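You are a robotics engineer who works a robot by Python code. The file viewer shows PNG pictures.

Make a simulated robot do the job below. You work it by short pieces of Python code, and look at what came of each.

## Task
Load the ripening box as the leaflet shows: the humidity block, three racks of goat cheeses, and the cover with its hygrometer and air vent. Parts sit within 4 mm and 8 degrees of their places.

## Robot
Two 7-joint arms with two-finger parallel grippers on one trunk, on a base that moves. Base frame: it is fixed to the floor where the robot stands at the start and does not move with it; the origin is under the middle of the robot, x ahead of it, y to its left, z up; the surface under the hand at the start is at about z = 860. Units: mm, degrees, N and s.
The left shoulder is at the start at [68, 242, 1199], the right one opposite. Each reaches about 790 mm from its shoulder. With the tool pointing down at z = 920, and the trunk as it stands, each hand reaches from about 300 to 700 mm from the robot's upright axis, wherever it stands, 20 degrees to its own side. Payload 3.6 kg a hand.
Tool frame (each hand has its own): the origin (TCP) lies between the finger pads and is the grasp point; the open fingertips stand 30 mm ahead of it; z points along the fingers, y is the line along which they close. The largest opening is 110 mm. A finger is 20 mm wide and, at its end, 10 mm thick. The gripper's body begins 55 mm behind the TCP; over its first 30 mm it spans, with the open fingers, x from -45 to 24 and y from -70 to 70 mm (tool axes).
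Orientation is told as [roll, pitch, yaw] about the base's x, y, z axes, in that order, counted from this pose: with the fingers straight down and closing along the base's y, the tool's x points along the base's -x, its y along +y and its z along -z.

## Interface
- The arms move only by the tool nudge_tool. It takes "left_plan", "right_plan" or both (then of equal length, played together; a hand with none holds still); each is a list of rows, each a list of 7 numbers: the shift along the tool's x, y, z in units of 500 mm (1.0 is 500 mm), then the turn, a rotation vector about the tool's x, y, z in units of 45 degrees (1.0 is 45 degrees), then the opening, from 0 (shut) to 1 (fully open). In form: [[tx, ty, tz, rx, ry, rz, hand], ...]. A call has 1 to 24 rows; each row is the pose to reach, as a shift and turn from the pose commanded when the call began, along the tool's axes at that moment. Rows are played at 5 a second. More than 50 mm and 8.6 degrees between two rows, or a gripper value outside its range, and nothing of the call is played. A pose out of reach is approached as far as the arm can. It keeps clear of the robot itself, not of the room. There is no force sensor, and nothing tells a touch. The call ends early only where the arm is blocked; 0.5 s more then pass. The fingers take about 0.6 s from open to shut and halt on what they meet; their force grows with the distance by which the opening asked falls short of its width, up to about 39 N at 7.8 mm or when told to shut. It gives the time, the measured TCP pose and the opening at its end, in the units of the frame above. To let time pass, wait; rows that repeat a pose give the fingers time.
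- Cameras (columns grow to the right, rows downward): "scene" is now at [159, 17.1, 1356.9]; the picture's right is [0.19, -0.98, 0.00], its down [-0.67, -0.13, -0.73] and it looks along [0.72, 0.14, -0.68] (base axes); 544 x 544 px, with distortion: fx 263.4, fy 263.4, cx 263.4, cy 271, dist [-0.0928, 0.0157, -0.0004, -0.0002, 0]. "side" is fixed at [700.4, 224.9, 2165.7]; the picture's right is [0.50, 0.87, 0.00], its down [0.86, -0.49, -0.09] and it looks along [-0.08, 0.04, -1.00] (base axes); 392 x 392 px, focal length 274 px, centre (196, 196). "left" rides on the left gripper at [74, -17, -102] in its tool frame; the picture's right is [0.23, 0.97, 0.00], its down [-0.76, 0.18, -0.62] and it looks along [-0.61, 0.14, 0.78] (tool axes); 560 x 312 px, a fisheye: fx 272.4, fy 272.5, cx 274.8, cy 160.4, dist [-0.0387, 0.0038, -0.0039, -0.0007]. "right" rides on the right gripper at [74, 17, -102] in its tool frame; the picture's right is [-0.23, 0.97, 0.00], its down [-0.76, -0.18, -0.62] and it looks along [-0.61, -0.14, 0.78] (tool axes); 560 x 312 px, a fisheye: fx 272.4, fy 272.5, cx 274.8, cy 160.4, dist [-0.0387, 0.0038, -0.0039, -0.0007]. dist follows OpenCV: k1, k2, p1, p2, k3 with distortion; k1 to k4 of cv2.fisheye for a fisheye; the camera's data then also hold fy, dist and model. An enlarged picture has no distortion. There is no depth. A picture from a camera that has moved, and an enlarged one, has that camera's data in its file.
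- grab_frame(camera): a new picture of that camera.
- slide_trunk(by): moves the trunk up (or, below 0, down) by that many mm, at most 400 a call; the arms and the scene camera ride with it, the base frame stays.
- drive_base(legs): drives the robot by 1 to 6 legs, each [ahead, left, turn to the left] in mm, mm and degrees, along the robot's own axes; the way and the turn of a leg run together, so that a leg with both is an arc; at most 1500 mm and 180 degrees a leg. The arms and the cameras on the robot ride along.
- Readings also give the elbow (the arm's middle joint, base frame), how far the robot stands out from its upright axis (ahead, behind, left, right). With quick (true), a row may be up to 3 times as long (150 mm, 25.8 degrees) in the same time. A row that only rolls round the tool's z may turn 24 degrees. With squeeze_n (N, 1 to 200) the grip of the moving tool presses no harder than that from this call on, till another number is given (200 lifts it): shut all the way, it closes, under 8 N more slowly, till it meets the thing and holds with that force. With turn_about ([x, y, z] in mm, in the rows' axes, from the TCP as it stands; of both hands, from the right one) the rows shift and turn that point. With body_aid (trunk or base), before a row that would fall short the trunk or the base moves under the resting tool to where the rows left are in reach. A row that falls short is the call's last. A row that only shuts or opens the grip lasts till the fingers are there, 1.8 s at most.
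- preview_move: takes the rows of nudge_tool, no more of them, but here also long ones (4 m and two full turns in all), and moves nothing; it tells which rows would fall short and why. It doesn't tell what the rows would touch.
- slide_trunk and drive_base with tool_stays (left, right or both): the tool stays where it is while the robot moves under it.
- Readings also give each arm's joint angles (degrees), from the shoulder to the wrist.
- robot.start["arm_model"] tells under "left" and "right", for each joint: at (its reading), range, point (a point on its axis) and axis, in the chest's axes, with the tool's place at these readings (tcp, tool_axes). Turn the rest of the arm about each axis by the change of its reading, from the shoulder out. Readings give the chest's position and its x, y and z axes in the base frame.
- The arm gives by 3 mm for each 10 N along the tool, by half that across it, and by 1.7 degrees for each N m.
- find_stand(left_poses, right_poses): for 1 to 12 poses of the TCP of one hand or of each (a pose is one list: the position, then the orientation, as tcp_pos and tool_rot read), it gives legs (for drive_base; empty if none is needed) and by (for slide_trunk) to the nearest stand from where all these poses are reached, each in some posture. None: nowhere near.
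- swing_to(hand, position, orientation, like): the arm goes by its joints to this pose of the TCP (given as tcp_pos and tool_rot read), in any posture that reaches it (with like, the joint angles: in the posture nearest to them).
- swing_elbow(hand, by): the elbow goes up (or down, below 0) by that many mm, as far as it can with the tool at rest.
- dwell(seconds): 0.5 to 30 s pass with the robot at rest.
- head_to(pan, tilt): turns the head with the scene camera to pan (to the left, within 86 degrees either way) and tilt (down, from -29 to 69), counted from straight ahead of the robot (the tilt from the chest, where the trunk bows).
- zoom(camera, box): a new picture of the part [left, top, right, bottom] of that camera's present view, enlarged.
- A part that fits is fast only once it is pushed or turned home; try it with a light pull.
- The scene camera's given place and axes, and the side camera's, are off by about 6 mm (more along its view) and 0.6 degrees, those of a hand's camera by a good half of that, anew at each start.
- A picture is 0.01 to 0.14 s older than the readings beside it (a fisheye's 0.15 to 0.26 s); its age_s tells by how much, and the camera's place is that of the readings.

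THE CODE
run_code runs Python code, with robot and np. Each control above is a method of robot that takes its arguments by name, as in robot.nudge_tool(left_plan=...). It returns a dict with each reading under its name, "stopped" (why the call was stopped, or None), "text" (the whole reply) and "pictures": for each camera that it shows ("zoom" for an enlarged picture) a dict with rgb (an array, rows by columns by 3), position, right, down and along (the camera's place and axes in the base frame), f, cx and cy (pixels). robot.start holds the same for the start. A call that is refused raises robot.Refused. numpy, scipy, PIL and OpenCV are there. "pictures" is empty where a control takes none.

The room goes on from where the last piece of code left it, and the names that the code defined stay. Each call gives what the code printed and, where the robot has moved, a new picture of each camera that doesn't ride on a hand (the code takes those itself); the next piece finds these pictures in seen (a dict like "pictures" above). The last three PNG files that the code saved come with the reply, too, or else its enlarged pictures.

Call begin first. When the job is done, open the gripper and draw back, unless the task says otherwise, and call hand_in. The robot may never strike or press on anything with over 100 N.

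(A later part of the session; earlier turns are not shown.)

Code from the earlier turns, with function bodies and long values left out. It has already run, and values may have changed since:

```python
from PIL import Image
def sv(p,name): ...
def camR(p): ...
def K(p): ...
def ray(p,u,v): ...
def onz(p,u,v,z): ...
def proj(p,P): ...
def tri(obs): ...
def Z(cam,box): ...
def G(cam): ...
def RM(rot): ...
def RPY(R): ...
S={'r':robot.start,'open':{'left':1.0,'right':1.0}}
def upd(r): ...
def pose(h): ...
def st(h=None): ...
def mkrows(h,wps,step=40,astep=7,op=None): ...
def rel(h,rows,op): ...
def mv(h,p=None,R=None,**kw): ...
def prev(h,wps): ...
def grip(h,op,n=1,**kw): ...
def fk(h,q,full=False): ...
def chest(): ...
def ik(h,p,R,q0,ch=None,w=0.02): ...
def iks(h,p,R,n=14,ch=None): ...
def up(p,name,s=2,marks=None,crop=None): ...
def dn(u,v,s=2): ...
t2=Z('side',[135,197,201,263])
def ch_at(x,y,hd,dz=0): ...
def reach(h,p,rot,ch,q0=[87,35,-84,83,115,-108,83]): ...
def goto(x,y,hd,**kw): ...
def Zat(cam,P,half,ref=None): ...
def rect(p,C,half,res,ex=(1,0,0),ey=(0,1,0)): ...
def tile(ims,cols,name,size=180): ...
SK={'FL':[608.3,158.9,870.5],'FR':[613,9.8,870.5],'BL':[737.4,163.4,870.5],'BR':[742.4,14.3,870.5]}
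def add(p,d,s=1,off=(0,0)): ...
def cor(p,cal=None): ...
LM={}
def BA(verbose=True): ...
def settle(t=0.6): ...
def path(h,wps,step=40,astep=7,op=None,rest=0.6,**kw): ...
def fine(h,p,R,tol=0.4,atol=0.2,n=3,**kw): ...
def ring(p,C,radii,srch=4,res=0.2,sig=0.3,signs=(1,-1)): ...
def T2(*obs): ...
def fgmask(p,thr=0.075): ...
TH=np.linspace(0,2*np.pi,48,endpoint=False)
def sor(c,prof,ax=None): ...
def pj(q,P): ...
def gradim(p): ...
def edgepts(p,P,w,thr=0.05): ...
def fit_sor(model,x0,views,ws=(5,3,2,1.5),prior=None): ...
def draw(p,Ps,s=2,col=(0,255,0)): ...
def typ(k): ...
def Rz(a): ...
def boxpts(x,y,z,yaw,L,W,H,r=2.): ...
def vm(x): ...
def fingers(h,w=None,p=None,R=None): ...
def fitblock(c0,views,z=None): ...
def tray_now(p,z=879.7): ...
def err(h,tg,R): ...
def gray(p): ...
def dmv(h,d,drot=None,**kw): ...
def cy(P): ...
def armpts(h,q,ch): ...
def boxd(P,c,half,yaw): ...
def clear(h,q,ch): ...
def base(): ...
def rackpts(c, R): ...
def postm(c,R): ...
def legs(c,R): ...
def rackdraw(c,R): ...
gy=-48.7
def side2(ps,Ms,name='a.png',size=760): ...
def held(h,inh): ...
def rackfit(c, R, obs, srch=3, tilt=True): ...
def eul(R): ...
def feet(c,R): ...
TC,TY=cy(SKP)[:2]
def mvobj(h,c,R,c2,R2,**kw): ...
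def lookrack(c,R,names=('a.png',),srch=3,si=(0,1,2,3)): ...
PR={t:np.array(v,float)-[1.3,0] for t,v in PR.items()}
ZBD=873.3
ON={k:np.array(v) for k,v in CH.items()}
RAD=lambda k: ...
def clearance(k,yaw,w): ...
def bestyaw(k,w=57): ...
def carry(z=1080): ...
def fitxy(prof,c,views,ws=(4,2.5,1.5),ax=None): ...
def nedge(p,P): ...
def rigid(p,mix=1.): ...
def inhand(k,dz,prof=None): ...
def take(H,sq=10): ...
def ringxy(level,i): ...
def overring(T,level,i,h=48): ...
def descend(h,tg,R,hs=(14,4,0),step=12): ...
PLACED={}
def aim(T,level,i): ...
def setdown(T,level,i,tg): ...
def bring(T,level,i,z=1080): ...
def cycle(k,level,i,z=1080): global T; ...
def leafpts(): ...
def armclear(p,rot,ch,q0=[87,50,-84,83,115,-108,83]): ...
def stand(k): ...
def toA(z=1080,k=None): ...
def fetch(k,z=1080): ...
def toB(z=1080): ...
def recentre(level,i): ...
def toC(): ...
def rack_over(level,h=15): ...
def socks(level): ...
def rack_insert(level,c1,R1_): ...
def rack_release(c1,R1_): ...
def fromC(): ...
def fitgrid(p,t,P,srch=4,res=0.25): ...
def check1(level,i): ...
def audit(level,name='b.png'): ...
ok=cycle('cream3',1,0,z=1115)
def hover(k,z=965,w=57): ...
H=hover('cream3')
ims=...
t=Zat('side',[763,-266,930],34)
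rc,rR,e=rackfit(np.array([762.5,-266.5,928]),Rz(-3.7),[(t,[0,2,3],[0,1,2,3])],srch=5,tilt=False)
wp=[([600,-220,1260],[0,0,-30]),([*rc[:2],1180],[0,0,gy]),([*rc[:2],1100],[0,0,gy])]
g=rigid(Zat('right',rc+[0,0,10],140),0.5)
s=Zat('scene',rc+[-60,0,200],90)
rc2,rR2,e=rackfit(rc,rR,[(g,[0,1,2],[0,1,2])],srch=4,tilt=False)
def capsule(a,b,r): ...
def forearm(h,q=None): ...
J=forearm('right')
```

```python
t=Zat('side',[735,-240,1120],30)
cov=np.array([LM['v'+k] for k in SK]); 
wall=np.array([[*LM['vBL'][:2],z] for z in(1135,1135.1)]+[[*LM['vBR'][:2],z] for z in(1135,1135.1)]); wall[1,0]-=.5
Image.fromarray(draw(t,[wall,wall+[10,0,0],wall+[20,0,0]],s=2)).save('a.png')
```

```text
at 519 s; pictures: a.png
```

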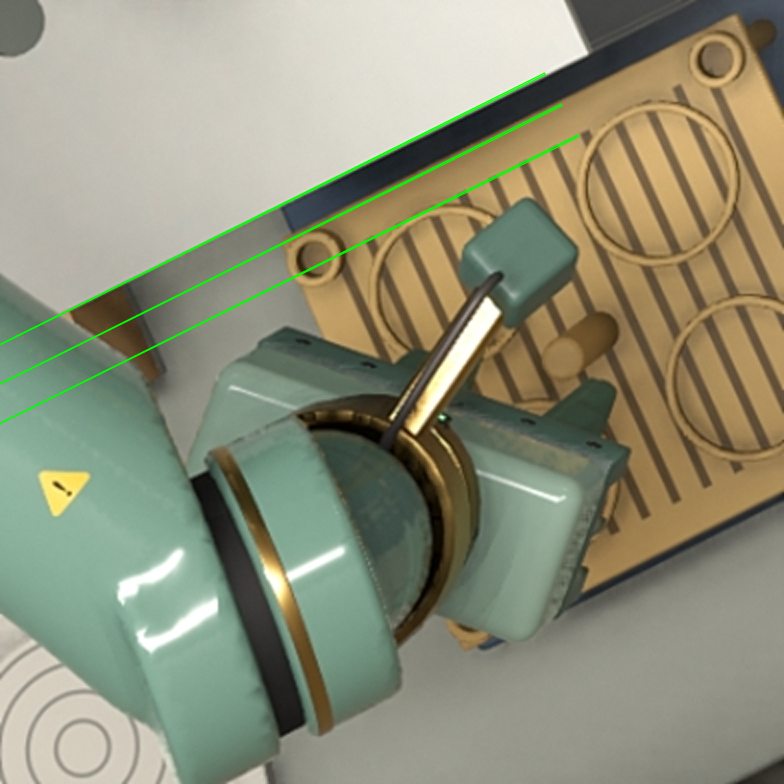

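```python
rc=np.array([762.5,-266.4,928.2]); rR=Rz(-3.6)
r=mv('right',[*rc[:2],990],[0,0,gy],step=10); st('right')
g=rigid(Zat('right',rc+[0,0,10],140)); rc2,rR2,e=rackfit(rc,rR,[(g,[1,2],[0,1,2])],srch=4,tilt=False); print(rc2,eul(rR2),e)
if np.linalg.norm(rc2[:2]-rc[:2])<3 and not r['stopped'] and S['r']['right_elbow'][2]>1250:
    r=mv('right',[*(rc2[:2]*0.7+rc[:2]*0.3),rc[2]+36],[0,0,gy],step=7); st('right')
    s0=Zat('scene',rc+[-60,0,200],90)
    grip('right',0.0,squeeze_n=30); settle(); gp=pose('right'); print(S['r']['right_width'])
    dmv('right',[1,0,20],step=5); st('right')
    g=Z('right',[130,0,430,200]); g['cam']='right'
    side2([g,s0],[],size=650)
```

```text
right [761.6, -267.8, 990.7] [0.0, 0.0, -48.6] w 33.5 j [90.7, 36.6, -119.0, 41.2, -90.6, 81.0, -138.6] el [491.7, -315.4, 1276.8]
 base [91.4, -1.3, 15.3] chest [112.8, 3.5, 1306.2] trunk [-416.0, 347.0] t 520.4 stopped None
[ 762.3 -267.6  929.1] [-0.   0.  -3.6] 0.37
right [763.1, -266.4, 962.8] [-0.1, -0.1, -49.1] w 33.5 j [86.3, 33.8, -117.7, 35.4, -89.1, 79.4, -140.2] el [493.4, -301.4, 1256.9]
 base [91.4, -1.3, 15.3] chest [112.8, 3.5, 1306.2] trunk [-416.0, 347.0] t 522.3 stopped None
13.5
right [764.8, -266.4, 984.4] [-0.1, 0.0, -49.1] w 13.5 j [89.3, 35.3, -118.4, 38.4, -90.2, 81.2, -139.6] el [496.1, -308.4, 1270.2]
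 base [91.4, -1.3, 15.3] chest [113.0, 3.5, 1306.2] trunk [-416.0, 347.0] t 526.2 stopped None
at 526 s; pictures: scene, side, a.png
```

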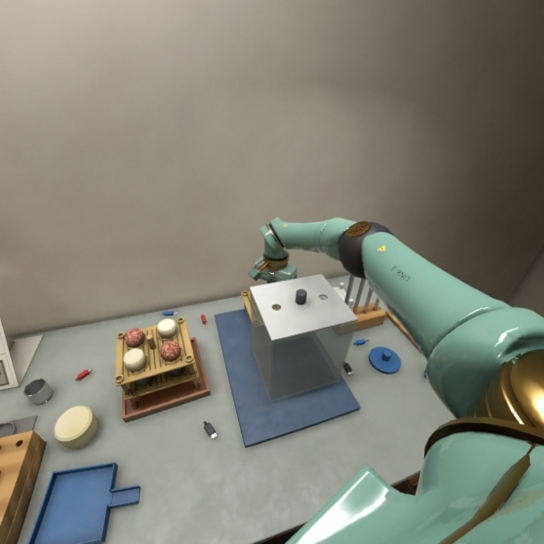

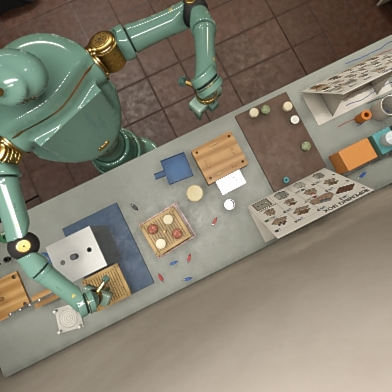

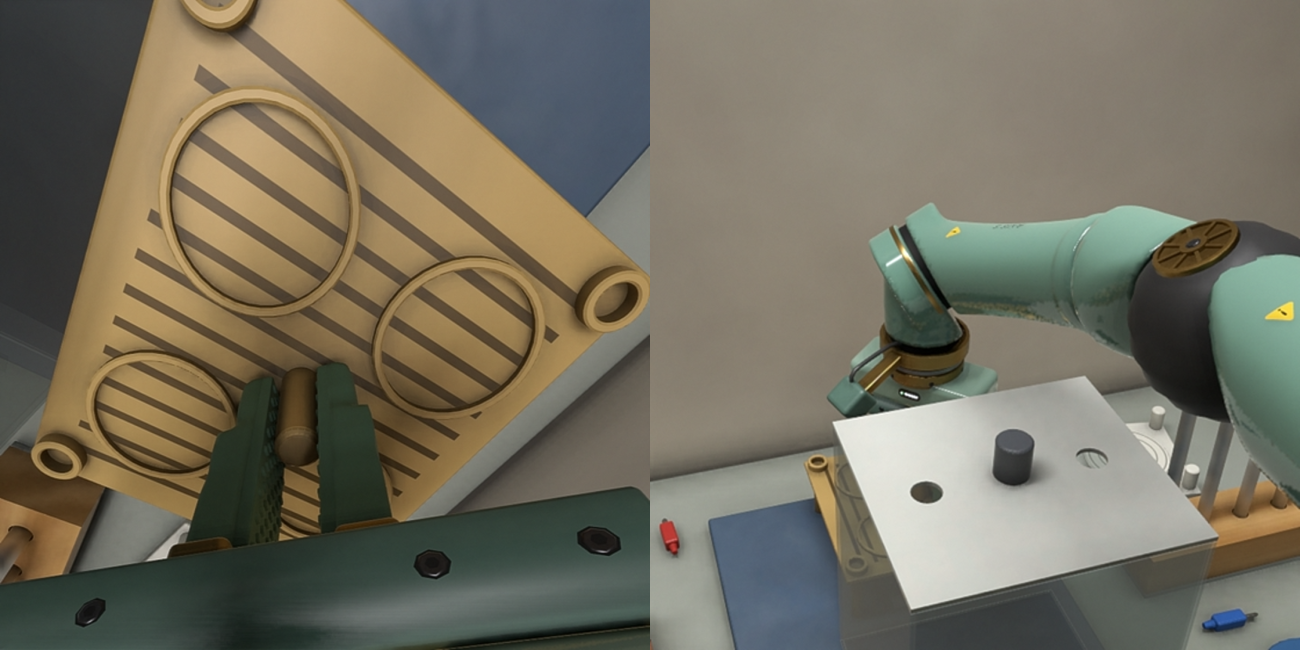

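```python
c1,R1_,s,t=rack_over(2); SP=socks(1); print(feet(c1,R1_)-SP)
print([ring(cor(s),SP[i],(6.4,9.0),srch=3)[0]-SP[i] for i in (0,1)])
Image.fromarray(draw(s,rackdraw(c1,R1_)[:4]+legs(c1,R1_)[:2],s=1.5)).save('a.png')
```

```text
right [678.7, 81.9, 1095.6] [0.2, -0.2, -43.7] w 13.5 j [101.4, 3.9, -113.7, 48.5, -96.5, 93.5, -108.6] el [494.4, -138.2, 1336.3]
 base [91.4, -1.3, 15.3] chest [113.0, 3.7, 1306.2] trunk [-416.0, 347.0] t 536.0 stopped None
rack [ 677.5   81.9 1063.1] [ 0.  -0.2  1.8] 0.52
[[-0.7  1.6 16.9]
 [-0.6  1.6 16.9]
 [-0.7  1.7 17.3]
 [-0.6  1.7 17.3]]
[array([0.6, 0.2, 0. ]), array([0.6, 0.4, 0. ])]
at 538 s; pictures: scene, side, a.png
```

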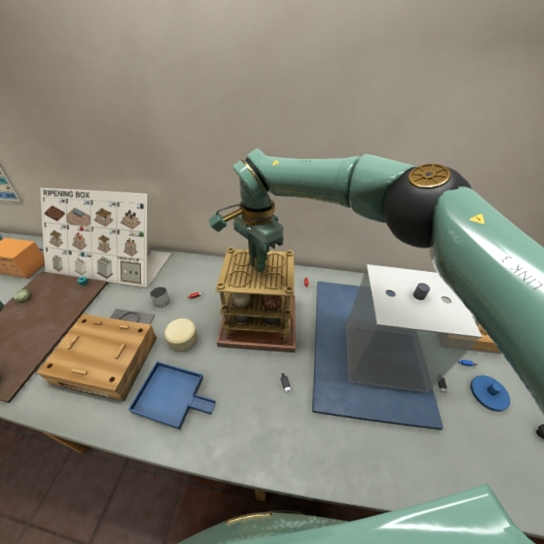

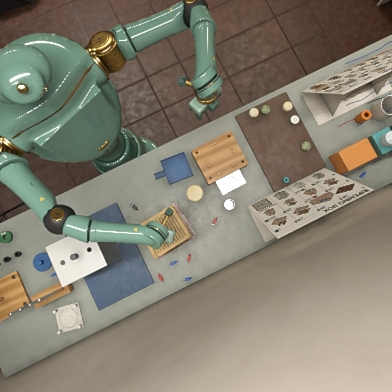

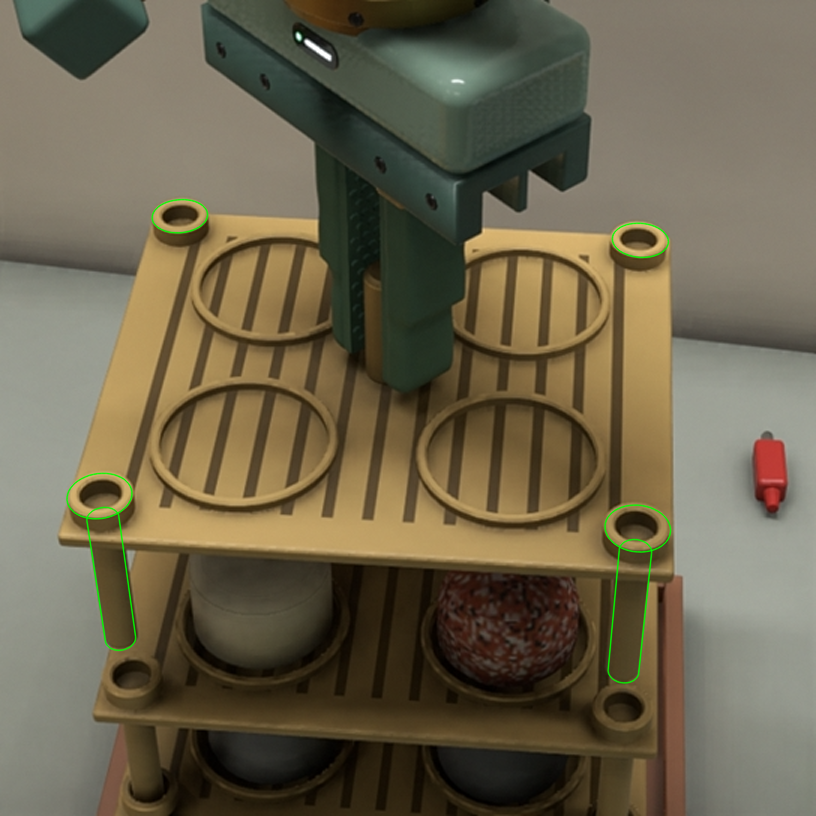

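```python
c1,R1_,s,ok=rack_insert(2,c1,R1_); print(ok); up(s,'a.png',1.5)
```

```text
rack [ 678.6   80.  1049.3] [-0.1 -0.2  1.8] 0.44
[[ 0.3 -0.4  3. ]
 [ 0.5 -0.4  3.2]
 [ 0.3 -0.2  3.5]
 [ 0.5 -0.2  3.6]]
rack [ 677.9   80.4 1043.5] [-0.1 -0.2  1.8] 0.48
[[-0.2 -0.  -2.9]
 [-0.1 -0.  -2.7]
 [-0.3  0.1 -2.3]
 [-0.1  0.1 -2.1]]
rack [ 677.9   80.  1040.2] [-0.1 -0.2  1.8] 0.42
[[-0.4 -0.4 -6. ]
 [-0.1 -0.4 -5.9]
 [-0.4 -0.2 -5.7]
 [-0.1 -0.2 -5.5]]
True
at 542 s; pictures: scene, side, a.png
```

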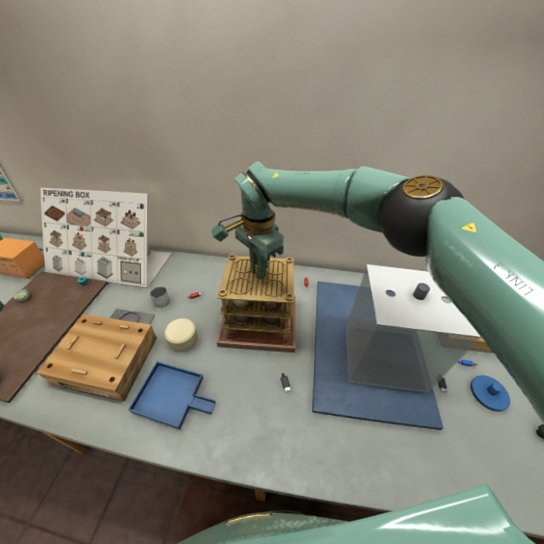

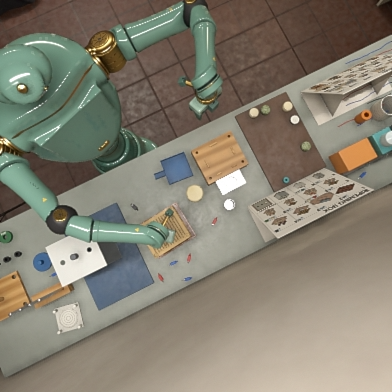

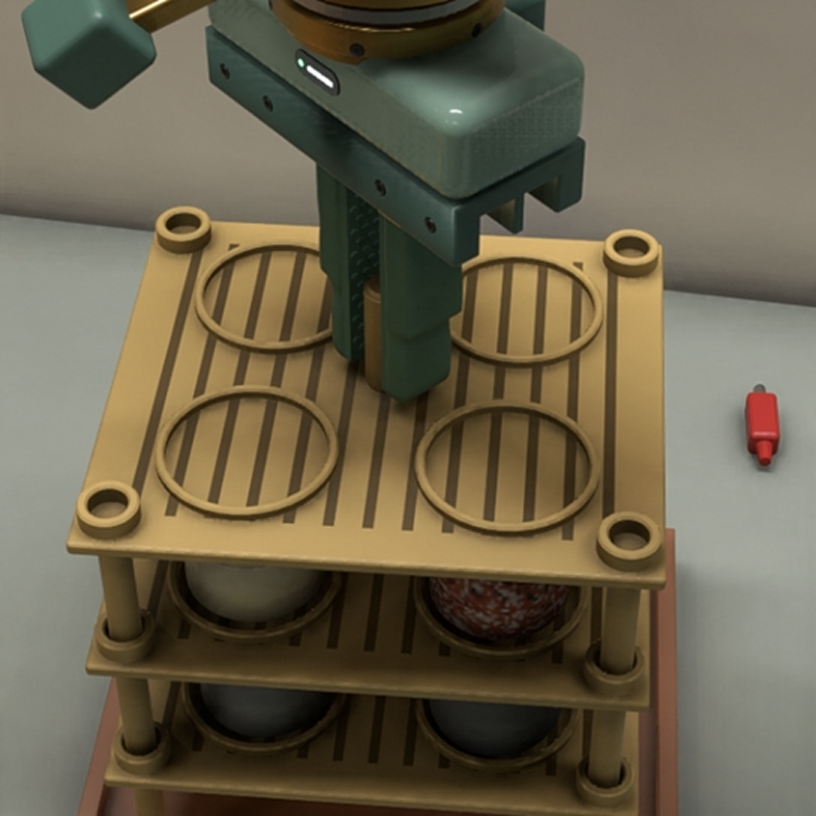

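```python
rack_release(c1,R1_); fromC(); goto(70,-60,-3); settle(); st()
for i in range(4):
    P=ringxy(2,i); print(i,prev('left',[(carry(1140),[0,0,0]),(P+[-25,25,121],[0,0,TY]),(P+[0,0,111],[0,0,TY]),(P+[0,0,36],[0,0,TY])]))
```

```text
[ 677.9   80.1 1040.1] [0.  0.2 1.9] 0.62
left [480.9, 270.4, 1126.9] [0.2, 0.1, -0.5] w 53.5 j [116.9, 74.2, -88.1, 117.5, 153.8, -133.7, 97.7] el [275.6, 458.4, 1233.2]
right [330.0, -357.2, 1163.7] [0.0, 0.1, -18.4] w 33.7 j [123.7, 72.5, -77.2, 139.8, -106.2, 136.0, -142.4] el [216.0, -601.6, 1256.4]
 base [73.7, -65.0, -3.3] chest [119.8, -67.5, 1199.4] trunk [-313.0, 450.0] t 555.2 stopped None
0 every row is in reach
1 every row is in reach
2 every row is in reach
3 every row is in reach
at 555 s; pictures: scene, side, a.png
```

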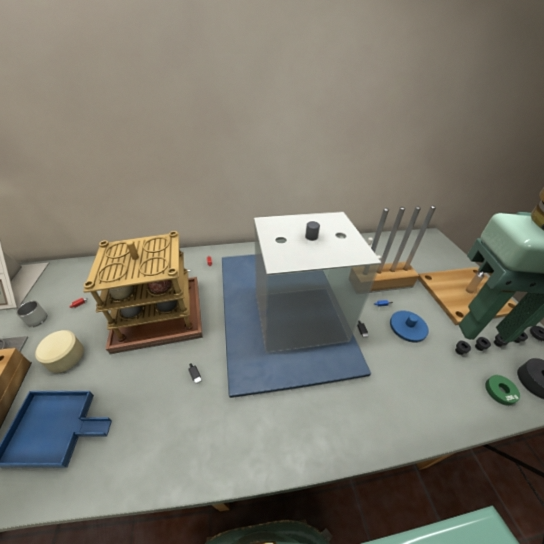

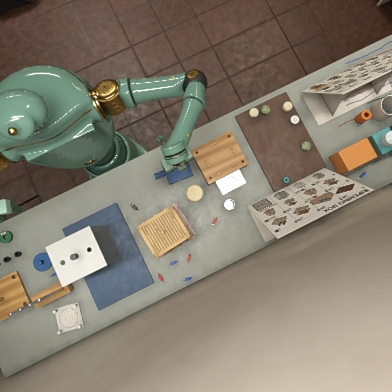

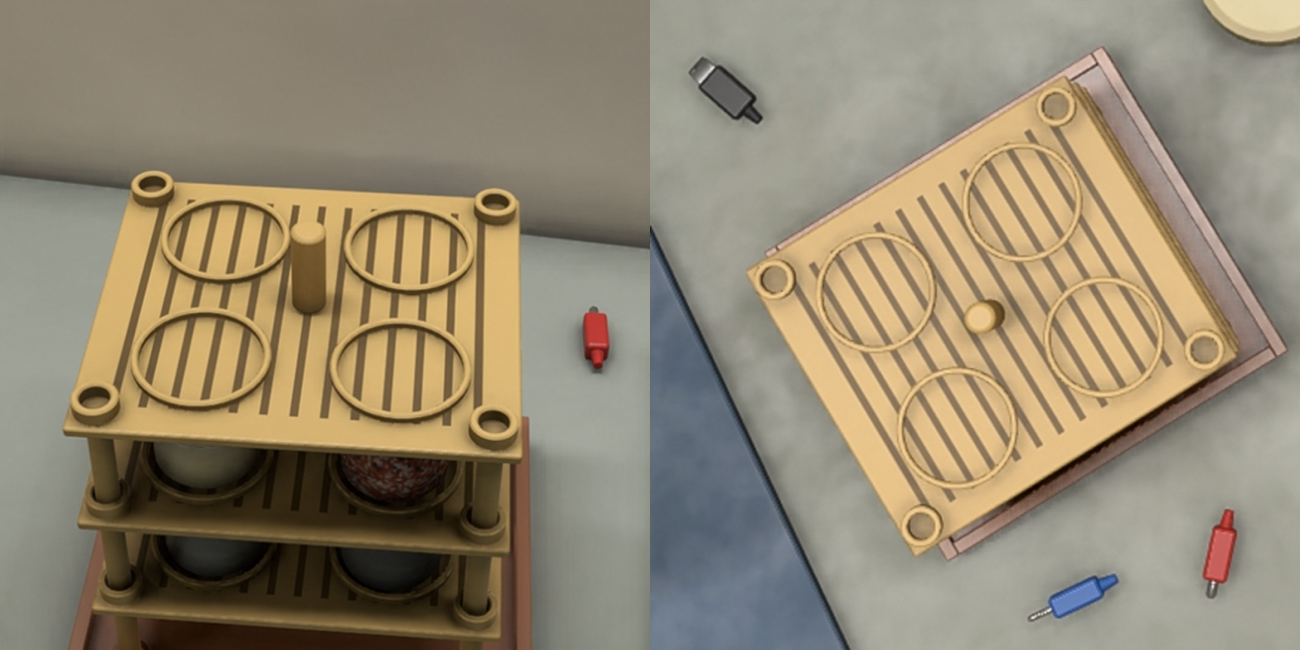

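```python
SB=[70,-60,-3]
def stand(k): return (100,470,-12) if k in('ash4','red2','vent') else (86,300,-3) if k in('cream1','green1') else (90,350,-3)
def toB(z=1080):
    a=pose('left')[0]; b=base(); c=carry(z)
    path('left',[([a[0],a[1],max(1020,a[2])],None),(c,[0,0,b[2]+3])],rest=0)
    if b[2]<-6: upd(robot.drive_base(legs=[[0,0,float(-3-b[2])]]))
    goto(*SB); upd(robot.head_to(pan=12,tilt=30)); settle()
print(cycle('green2',2,3,z=1135)); st('left')
```

```text
green2 yaw -5.0 seen [659.3 853.1] shift [-0.8  2. ] res 0.47 edges 36
 at [658.8 851.8 909.5] open 57.3 held 43.0
 offset in tool [ 0.4  0.5 36.1] res 0.34 edges 36
 aim: ring-nominal [0.2 0.8] off [ 0.5  0.6 36.1] was [ 0.4  0.5 36.1] w 43.0
 down err [0.4 1.7 0.7]
 placed: cheese-ring [-1.2 -0.5] ring-nominal [0.8 1. ]
True
left [715.1, 40.8, 1153.0] [0.0, 0.1, 1.9] w 52.9 j [111.0, 2.0, -84.5, 25.9, 138.5, -131.6, 78.0] el [451.9, 148.6, 1269.4]
 base [71.7, -51.9, -3.2] chest [119.5, -55.9, 1199.8] trunk [-313.0, 450.0] t 588.0 stopped None
at 588 s; pictures: scene, side, a.png
```

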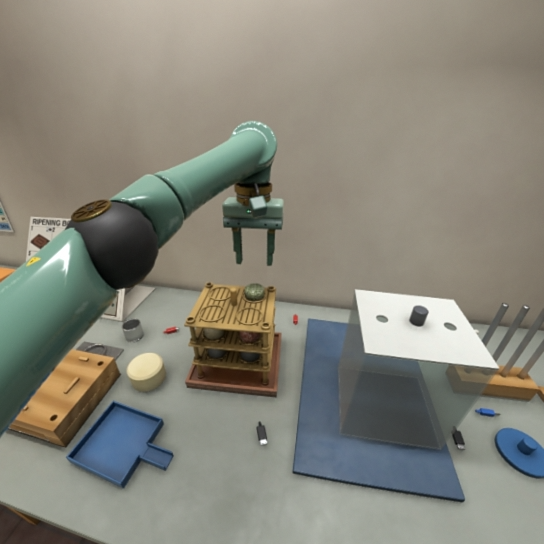

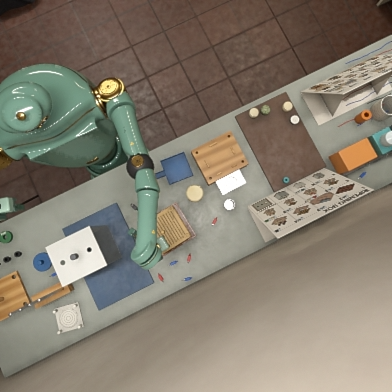

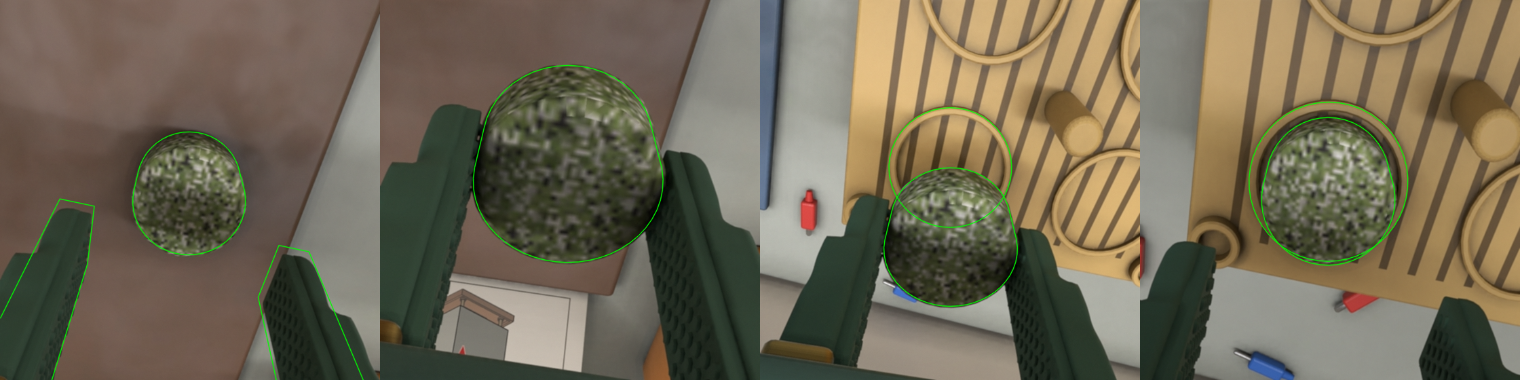

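```python
print(cycle('cream2',2,2,z=1135)); st('left')
```

```text
cream2 yaw -5.0 seen [449.1 877.3] shift [-0.6  2.4] res 0.5 edges 31
 at [448.6 876.4 908.4] open 56.9 held 42.2
 offset in tool [ 0.2  0.9 35.5] res 0.54 edges 33
 aim: ring-nominal [0.5 1.2] off [ 0.1  0.5 35.5] was [ 0.2  0.9 35.5] w 42.2
 down err [1.8 0.8 0.8]
 placed: cheese-ring [ 1.  -0.2] ring-nominal [0.8 1.8]
True
left [712.9, 120.6, 1151.2] [0.0, -0.1, 1.6] w 53.3 j [108.1, 16.5, -74.3, 41.5, 136.8, -140.7, 84.4] el [458.0, 225.6, 1248.2]
 base [70.0, -56.6, -3.4] chest [122.5, -58.5, 1190.8] trunk [-304.0, 460.0] t 621.5 stopped None
at 621 s; pictures: scene, side, a.png
```

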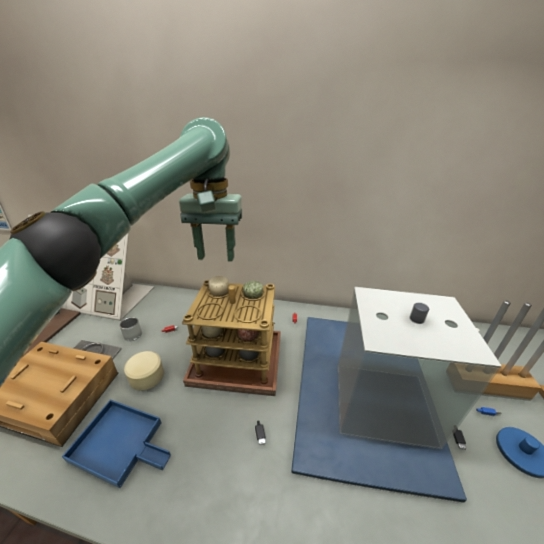

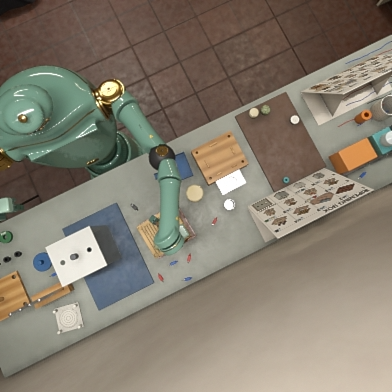

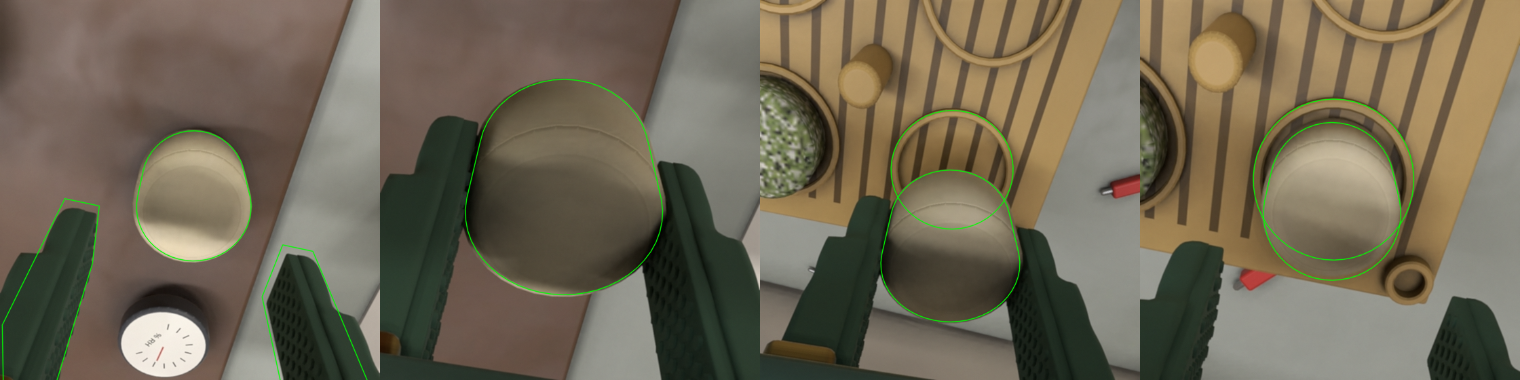

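```python
print(cycle('cream1',2,1,z=1135)); st('left')
```

```text
cream1 yaw 35.0 seen [393.9 720. ] shift [-1.4  3.6] res 0.59 edges 32
 at [395.5 719.3 908.6] open 57.2 held 43.0
 offset in tool [ 0.5  0.6 35.6] res 0.48 edges 30
 aim: ring-nominal [0.  1.5] off [ 0.5  0.1 35.6] was [ 0.5  0.6 35.6] w 43.0
 down err [ 1.9 -1.4 -0.5]
 placed: cheese-ring [-1.  0.] ring-nominal [1.8 1.2]
True
left [644.7, 41.7, 1150.4] [0.2, -0.1, 1.5] w 53.0 j [108.2, 20.1, -78.0, 68.3, 145.7, -138.0, 106.6] el [454.3, 239.3, 1253.4]
 base [72.0, -65.6, -2.8] chest [121.4, -64.9, 1194.7] trunk [-308.0, 455.0] t 652.7 stopped None
at 653 s; pictures: scene, side, a.png
```

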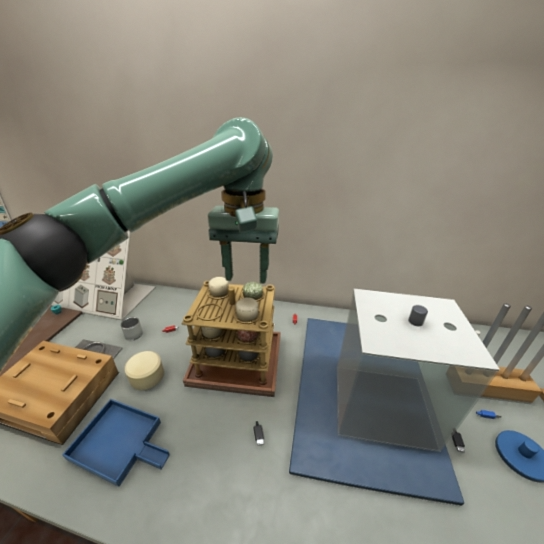

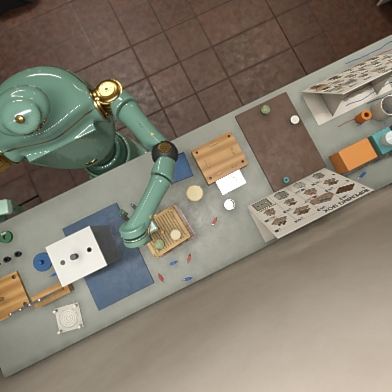

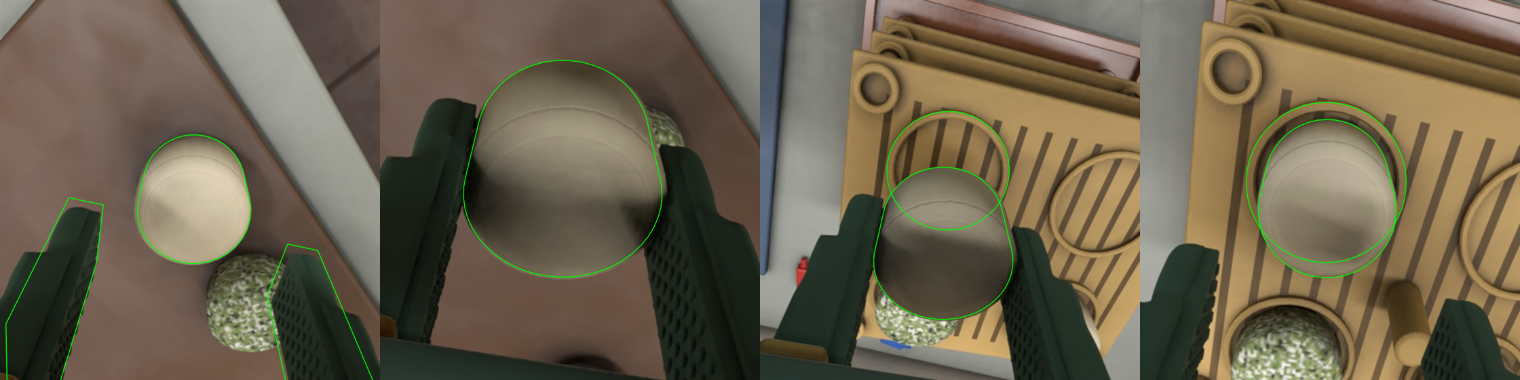

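```python
ON['green1']=ON['green1']+[-0.7,2]
ok=cycle('green1',2,0,z=1135); print(ok)
if ok:
    mv('left',[480,300,1140],[0,0,0]); audit(2)
```

```text
green1 yaw -5.0 seen [408.8 776.8] shift [-0.9 -2. ] res 0.43 edges 36
 at [408.5 778.2 908.1] open 56.8 held 41.9
 offset in tool [ 0.   0.9 35.4] res 0.41 edges 36
 aim: ring-nominal [1.2 1.8] off [ 0.   0.9 35.4] was [ 0.   0.9 35.4] w 41.9
 down err [ 0.3 -0.5 -0.3]
 placed: cheese-ring [ 0.  -1.2] ring-nominal [1.5 0.5]
True
rack [ 678.    79.9 1039.9] [0.1 0.2 1.9] 0.56
0 green1 vs ring [ 0.2 -1.3] vs tray [-0.2 -1.3]
1 cream1 vs ring [-1.6 -1.6] vs tray [-1.7 -1.6]
2 cream2 vs ring [-0.1 -1.3] vs tray [-0.5 -1.1]
3 green2 vs ring [-1.6 -0.8] vs tray [-1.7 -0.6]
at 687 s; pictures: scene, side, a.png, b.png
```

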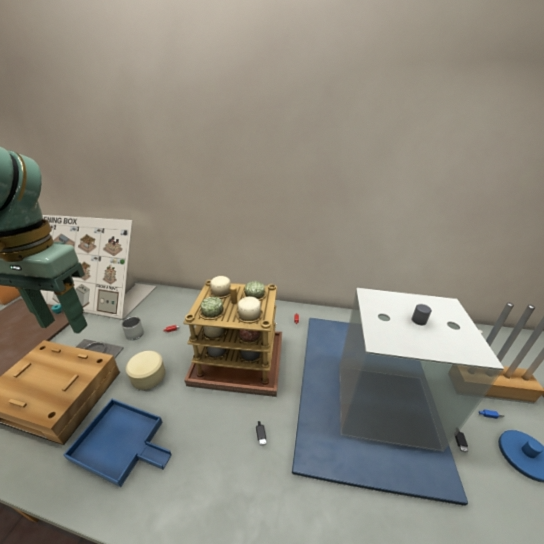

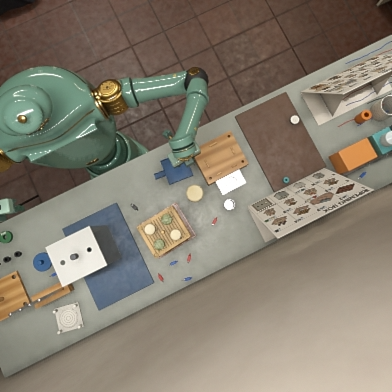

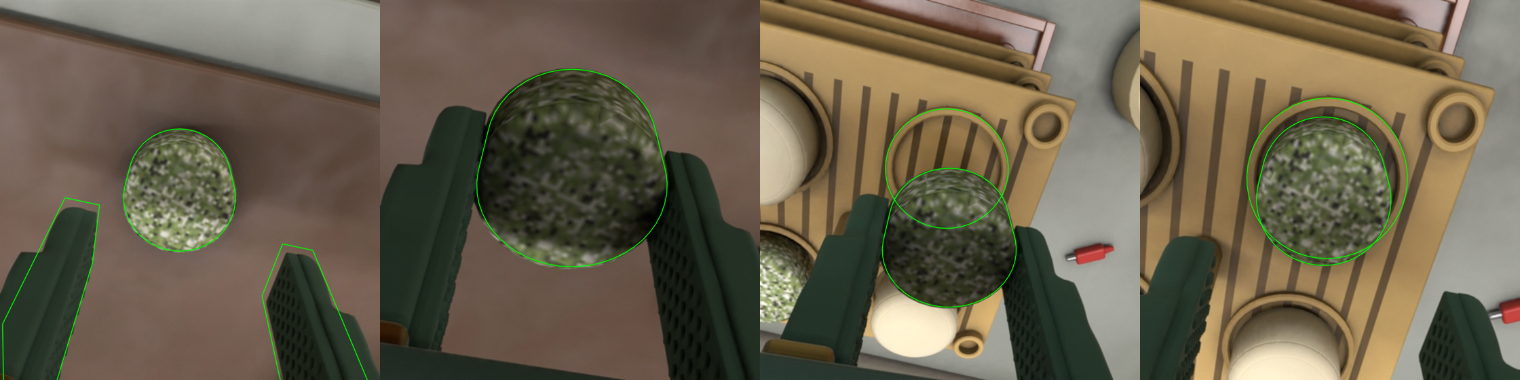

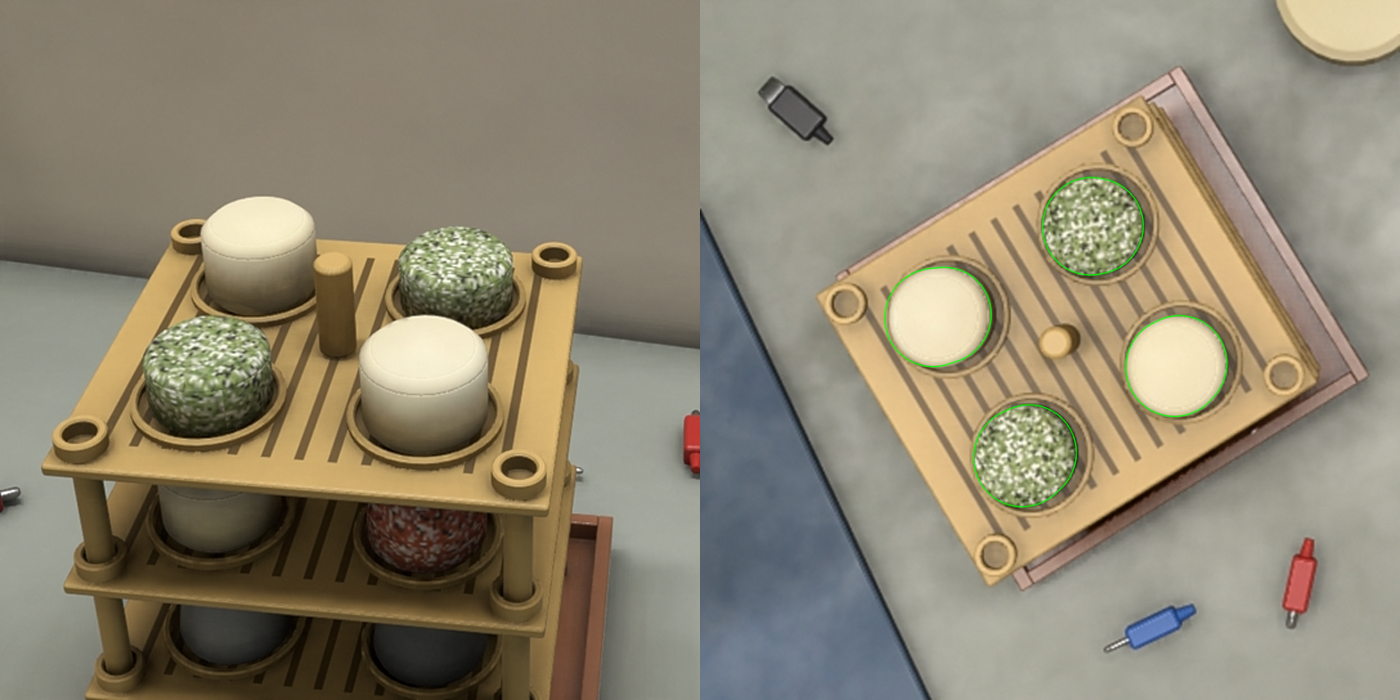

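```python
wp=[([560,300,1100],[0,-15,-40]),([620,255,1000],[0,-35,-70])]
t=prev('left',wp); print(t)
def allmodels():
    M=[boxpts(TC[0],TC[1],873.8,TY+90,79.5,48.4,20)]
    for (l,i),k in PLACED.items(): M.append(sor(ringxy(l,i),PR[typ(k)]))
    return M
if 'every row' in t:
    path('left',wp); st('left'); g=rigid(Zat('left',[678,80,950],130),0.5)
    Image.fromarray(draw(g,allmodels())).save('a.png')
```

```text
every row is in reach
left [621.1, 254.8, 1000.0] [-0.2, -34.9, -70.1] w 52.8 j [72.5, 65.5, -61.1, 89.3, 130.2, -84.7, -25.4] el [307.0, 445.7, 1137.8]
 base [70.2, -54.7, -2.6] chest [123.2, -61.7, 1192.3] trunk [-306.0, 457.0] t 690.3 stopped None
at 690 s; pictures: scene, side, a.png
```

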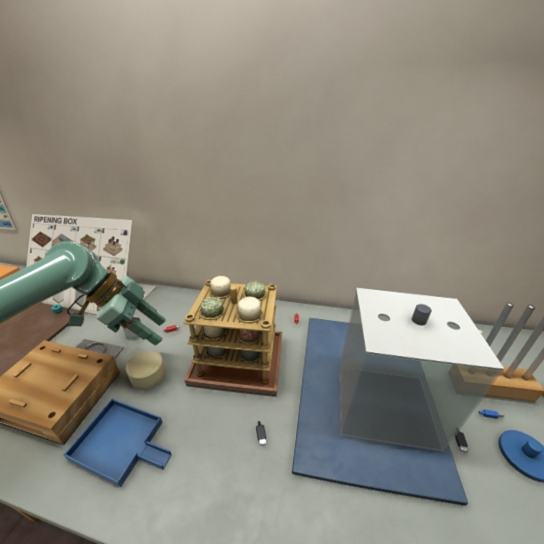

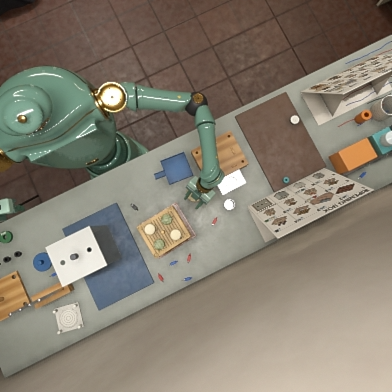

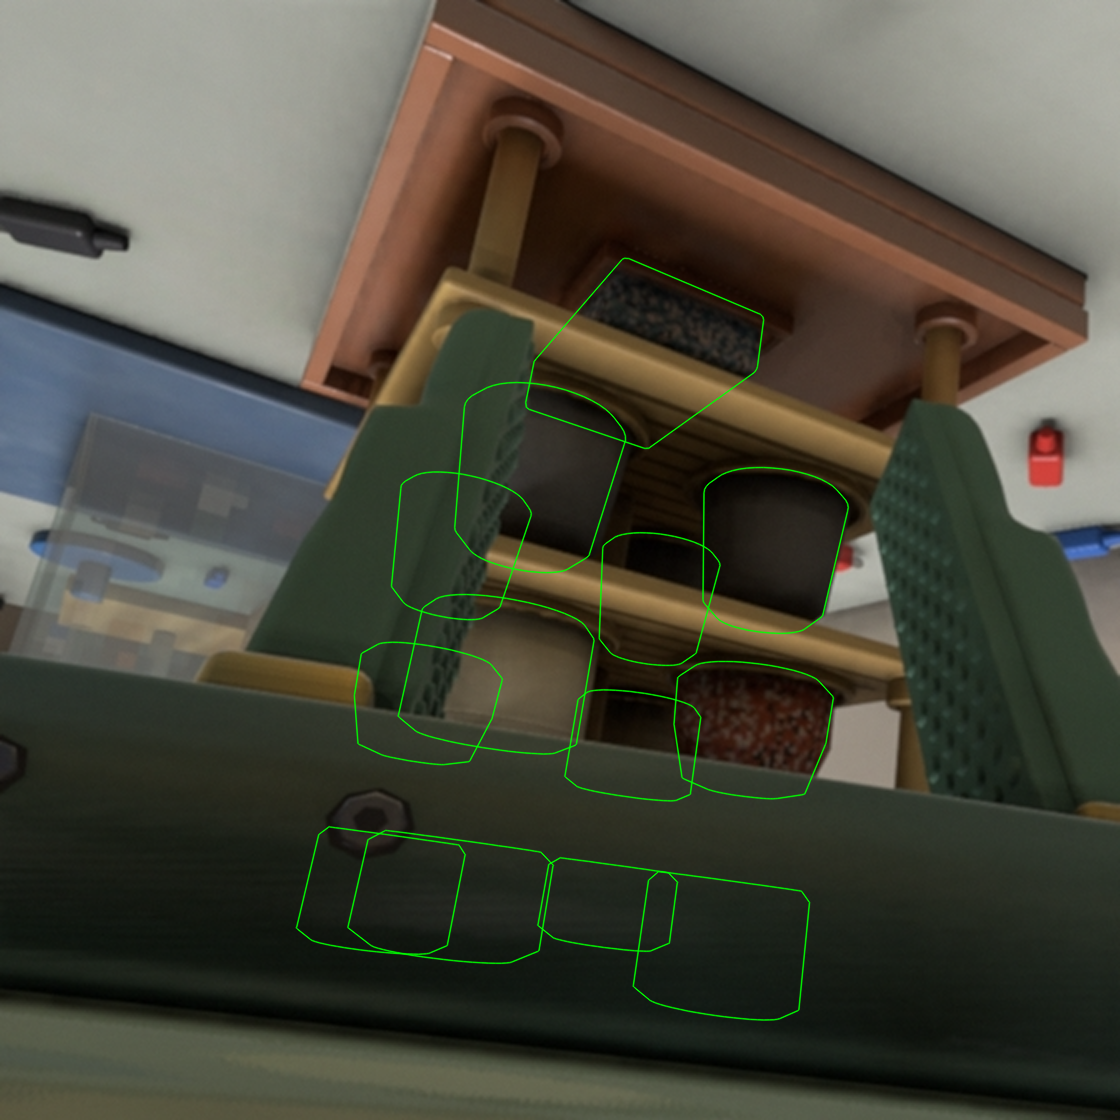

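```python
path('left',[([560,300,1100],[0,-15,-40]),([480,300,1130],[0,0,0])])
I={k:onz(cor(t2),*dn(*v,3),882.2) for k,v in dict(FL=(722,128),FR=(103,508),BL=(1063,686),BR=(440,1069)).items()}; print('tray inner',cy(I))
upd(robot.slide_trunk(by=1450-S['r']['chest position'][2])); settle(); st(); print(S['r']['chest axes'],S['r']['stands out'])
cp,cR=chest(); b=base(); rel_c=Rz(-b[2])@(cp-[b[0],b[1],0]); rel_R=Rz(-b[2])@cR; print(rel_c)
def ch2(x,y,hd): return Rz(hd)@rel_c+[x,y,0],Rz(hd)@rel_R
for st_ in [(90,0,15),(90,60,15),(85,100,5),(90,60,25)]:
    ch=ch2(*st_); out=[]
    for p in [[592,-254,1128],[592,-254,1360],[678,80,1360],[678,80,1130]]:
        q,e=ik('right',p,[0,0,-45],[103,26,-110,81,-108,88,-152],ch); out.append((round(float(e)),q.round().astype(int).tolist()))
    print(st_,*out,sep='\n   ')
```

```text
tray inner (array([678.9,  79.9, 882.2]), 1.81, 171.9, 190.6)
left [479.6, 301.1, 1386.4] [0.0, 0.1, 0.1] w 52.8 j [111.4, 69.1, -91.5, 104.9, 150.9, -132.9, 89.0] el [249.7, 454.5, 1497.6]
right [331.3, -348.3, 1421.2] [0.1, 0.2, -17.8] w 33.7 j [112.9, 67.9, -77.6, 131.3, -113.5, 138.7, -148.7] el [198.5, -583.6, 1507.9]
 base [70.2, -54.7, -2.6] chest [75.6, -58.8, 1448.5] trunk [-564.0, 199.0] t 698.2 stopped None
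[[0.9988, -0.0478, -0.013], [0.0478, 0.9989, -0.0001], [0.013, -0.0006, 0.9999]] [442.0, 325.0, 588.0, 586.0]
[   5.6   -3.9 1448.5]
(90, 0, 15)
   (0, [79, 64, -98, 99, -123, 86, -109])
   (0, [117, 65, -105, 101, -118, 119, -125])
   (0, [104, -5, -105, 25, -109, 117, -130])
   (1, [79, -9, -100, 15, -112, 92, -122])
(90, 60, 15)
   (0, [75, 71, -94, 97, -122, 85, -118])
   (0, [118, 72, -106, 99, -123, 123, -136])
   (0, [108, 11, -106, 50, -106, 112, -120])
   (0, [83, 10, -103, 46, -111, 88, -109])
(85, 100, 5)
   (0, [82, 56, -101, 82, -117, 84, -128])
   (0, [117, 57, -110, 84, -115, 115, -143])
   (0, [104, -6, -105, 23, -109, 118, -141])
   (1, [79, -11, -100, 13, -112, 92, -133])
(90, 60, 25)
   (0, [43, 87, -65, 105, -122, 81, -114])
   (0, [88, 89, -68, 107, -137, 138, -144])
   (0, [111, 30, -106, 69, -108, 110, -109])
   (0, [84, 30, -103, 67, -114, 86, -97])
at 698 s; pictures: scene, side
```

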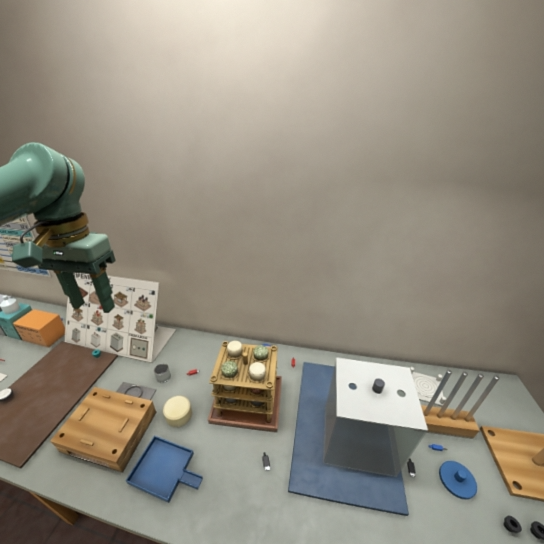

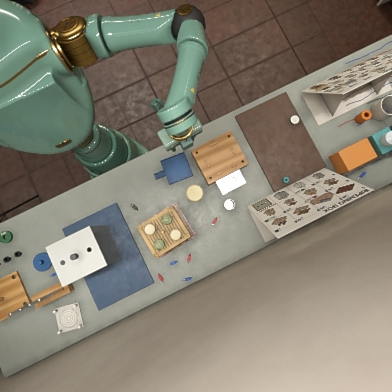

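```python
goto(88,70,17); settle(); st()
CVL=np.array([[-83.7,94],[-83.7,-94],[83.7,94],[83.7,-94]])
vc,vy=cy({k:LM['v'+k] for k in SK})[:2]; print(vc,vy,(LM['hL']+LM['hR'])/2)
wp=[([520,-220,1380],[0,0,-30]),([*vc[:2],1290],[0,0,gy]),([*vc[:2],1185],[0,0,gy])]
t=prev('right',wp); print(t)
if 'every row' in t:
    path('right',wp,op=0.4,step=30); st('right')
    upd(robot.head_to(pan=-45,tilt=45)); settle()
    g=rigid(Zat('right',vc+[0,0,10],130)); s=Zat('scene',vc+[0,0,10],65)
    def covm(c,R): return [c+np.array([[x,y,z] for x,y in CVL for z in(0,0.01)])@R.T]+[sor(c+R@[0,y,0],[(0,9.6),(.01,9.6)],R) for y in(56,-56)]+[sor(c,[(0,12),(26,12),(28,10)],R)]
    side2([g,s],covm(vc,Rz(vy))+fingers('right'))
```

```text
left [355.2, 541.8, 1387.1] [0.0, -0.1, 19.6] w 52.8 j [111.3, 69.1, -91.5, 104.8, 150.9, -132.9, 88.9] el [85.6, 612.3, 1497.7]
right [431.5, -119.9, 1421.0] [0.0, 0.2, 1.7] w 33.7 j [113.0, 67.9, -77.6, 131.2, -113.6, 138.7, -148.9] el [387.4, -382.1, 1508.6]
 base [88.2, 71.2, 17.0] chest [94.2, 66.8, 1448.7] trunk [-562.0, 201.0] t 701.5 stopped None
[ 592.1 -253.8 1097.1] -3.64 [ 592.1 -253.6 1097.3]
every row is in reach
right [593.0, -254.9, 1187.3] [-0.1, 0.1, -48.7] w 44.6 j [80.2, 77.6, -90.6, 100.9, -123.1, 95.5, -119.5] el [359.5, -417.7, 1432.6]
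 base [88.2, 71.2, 17.0] chest [94.3, 66.9, 1448.7] trunk [-562.0, 201.0] t 705.2 stopped None
at 707 s; pictures: scene, side, a.png
```

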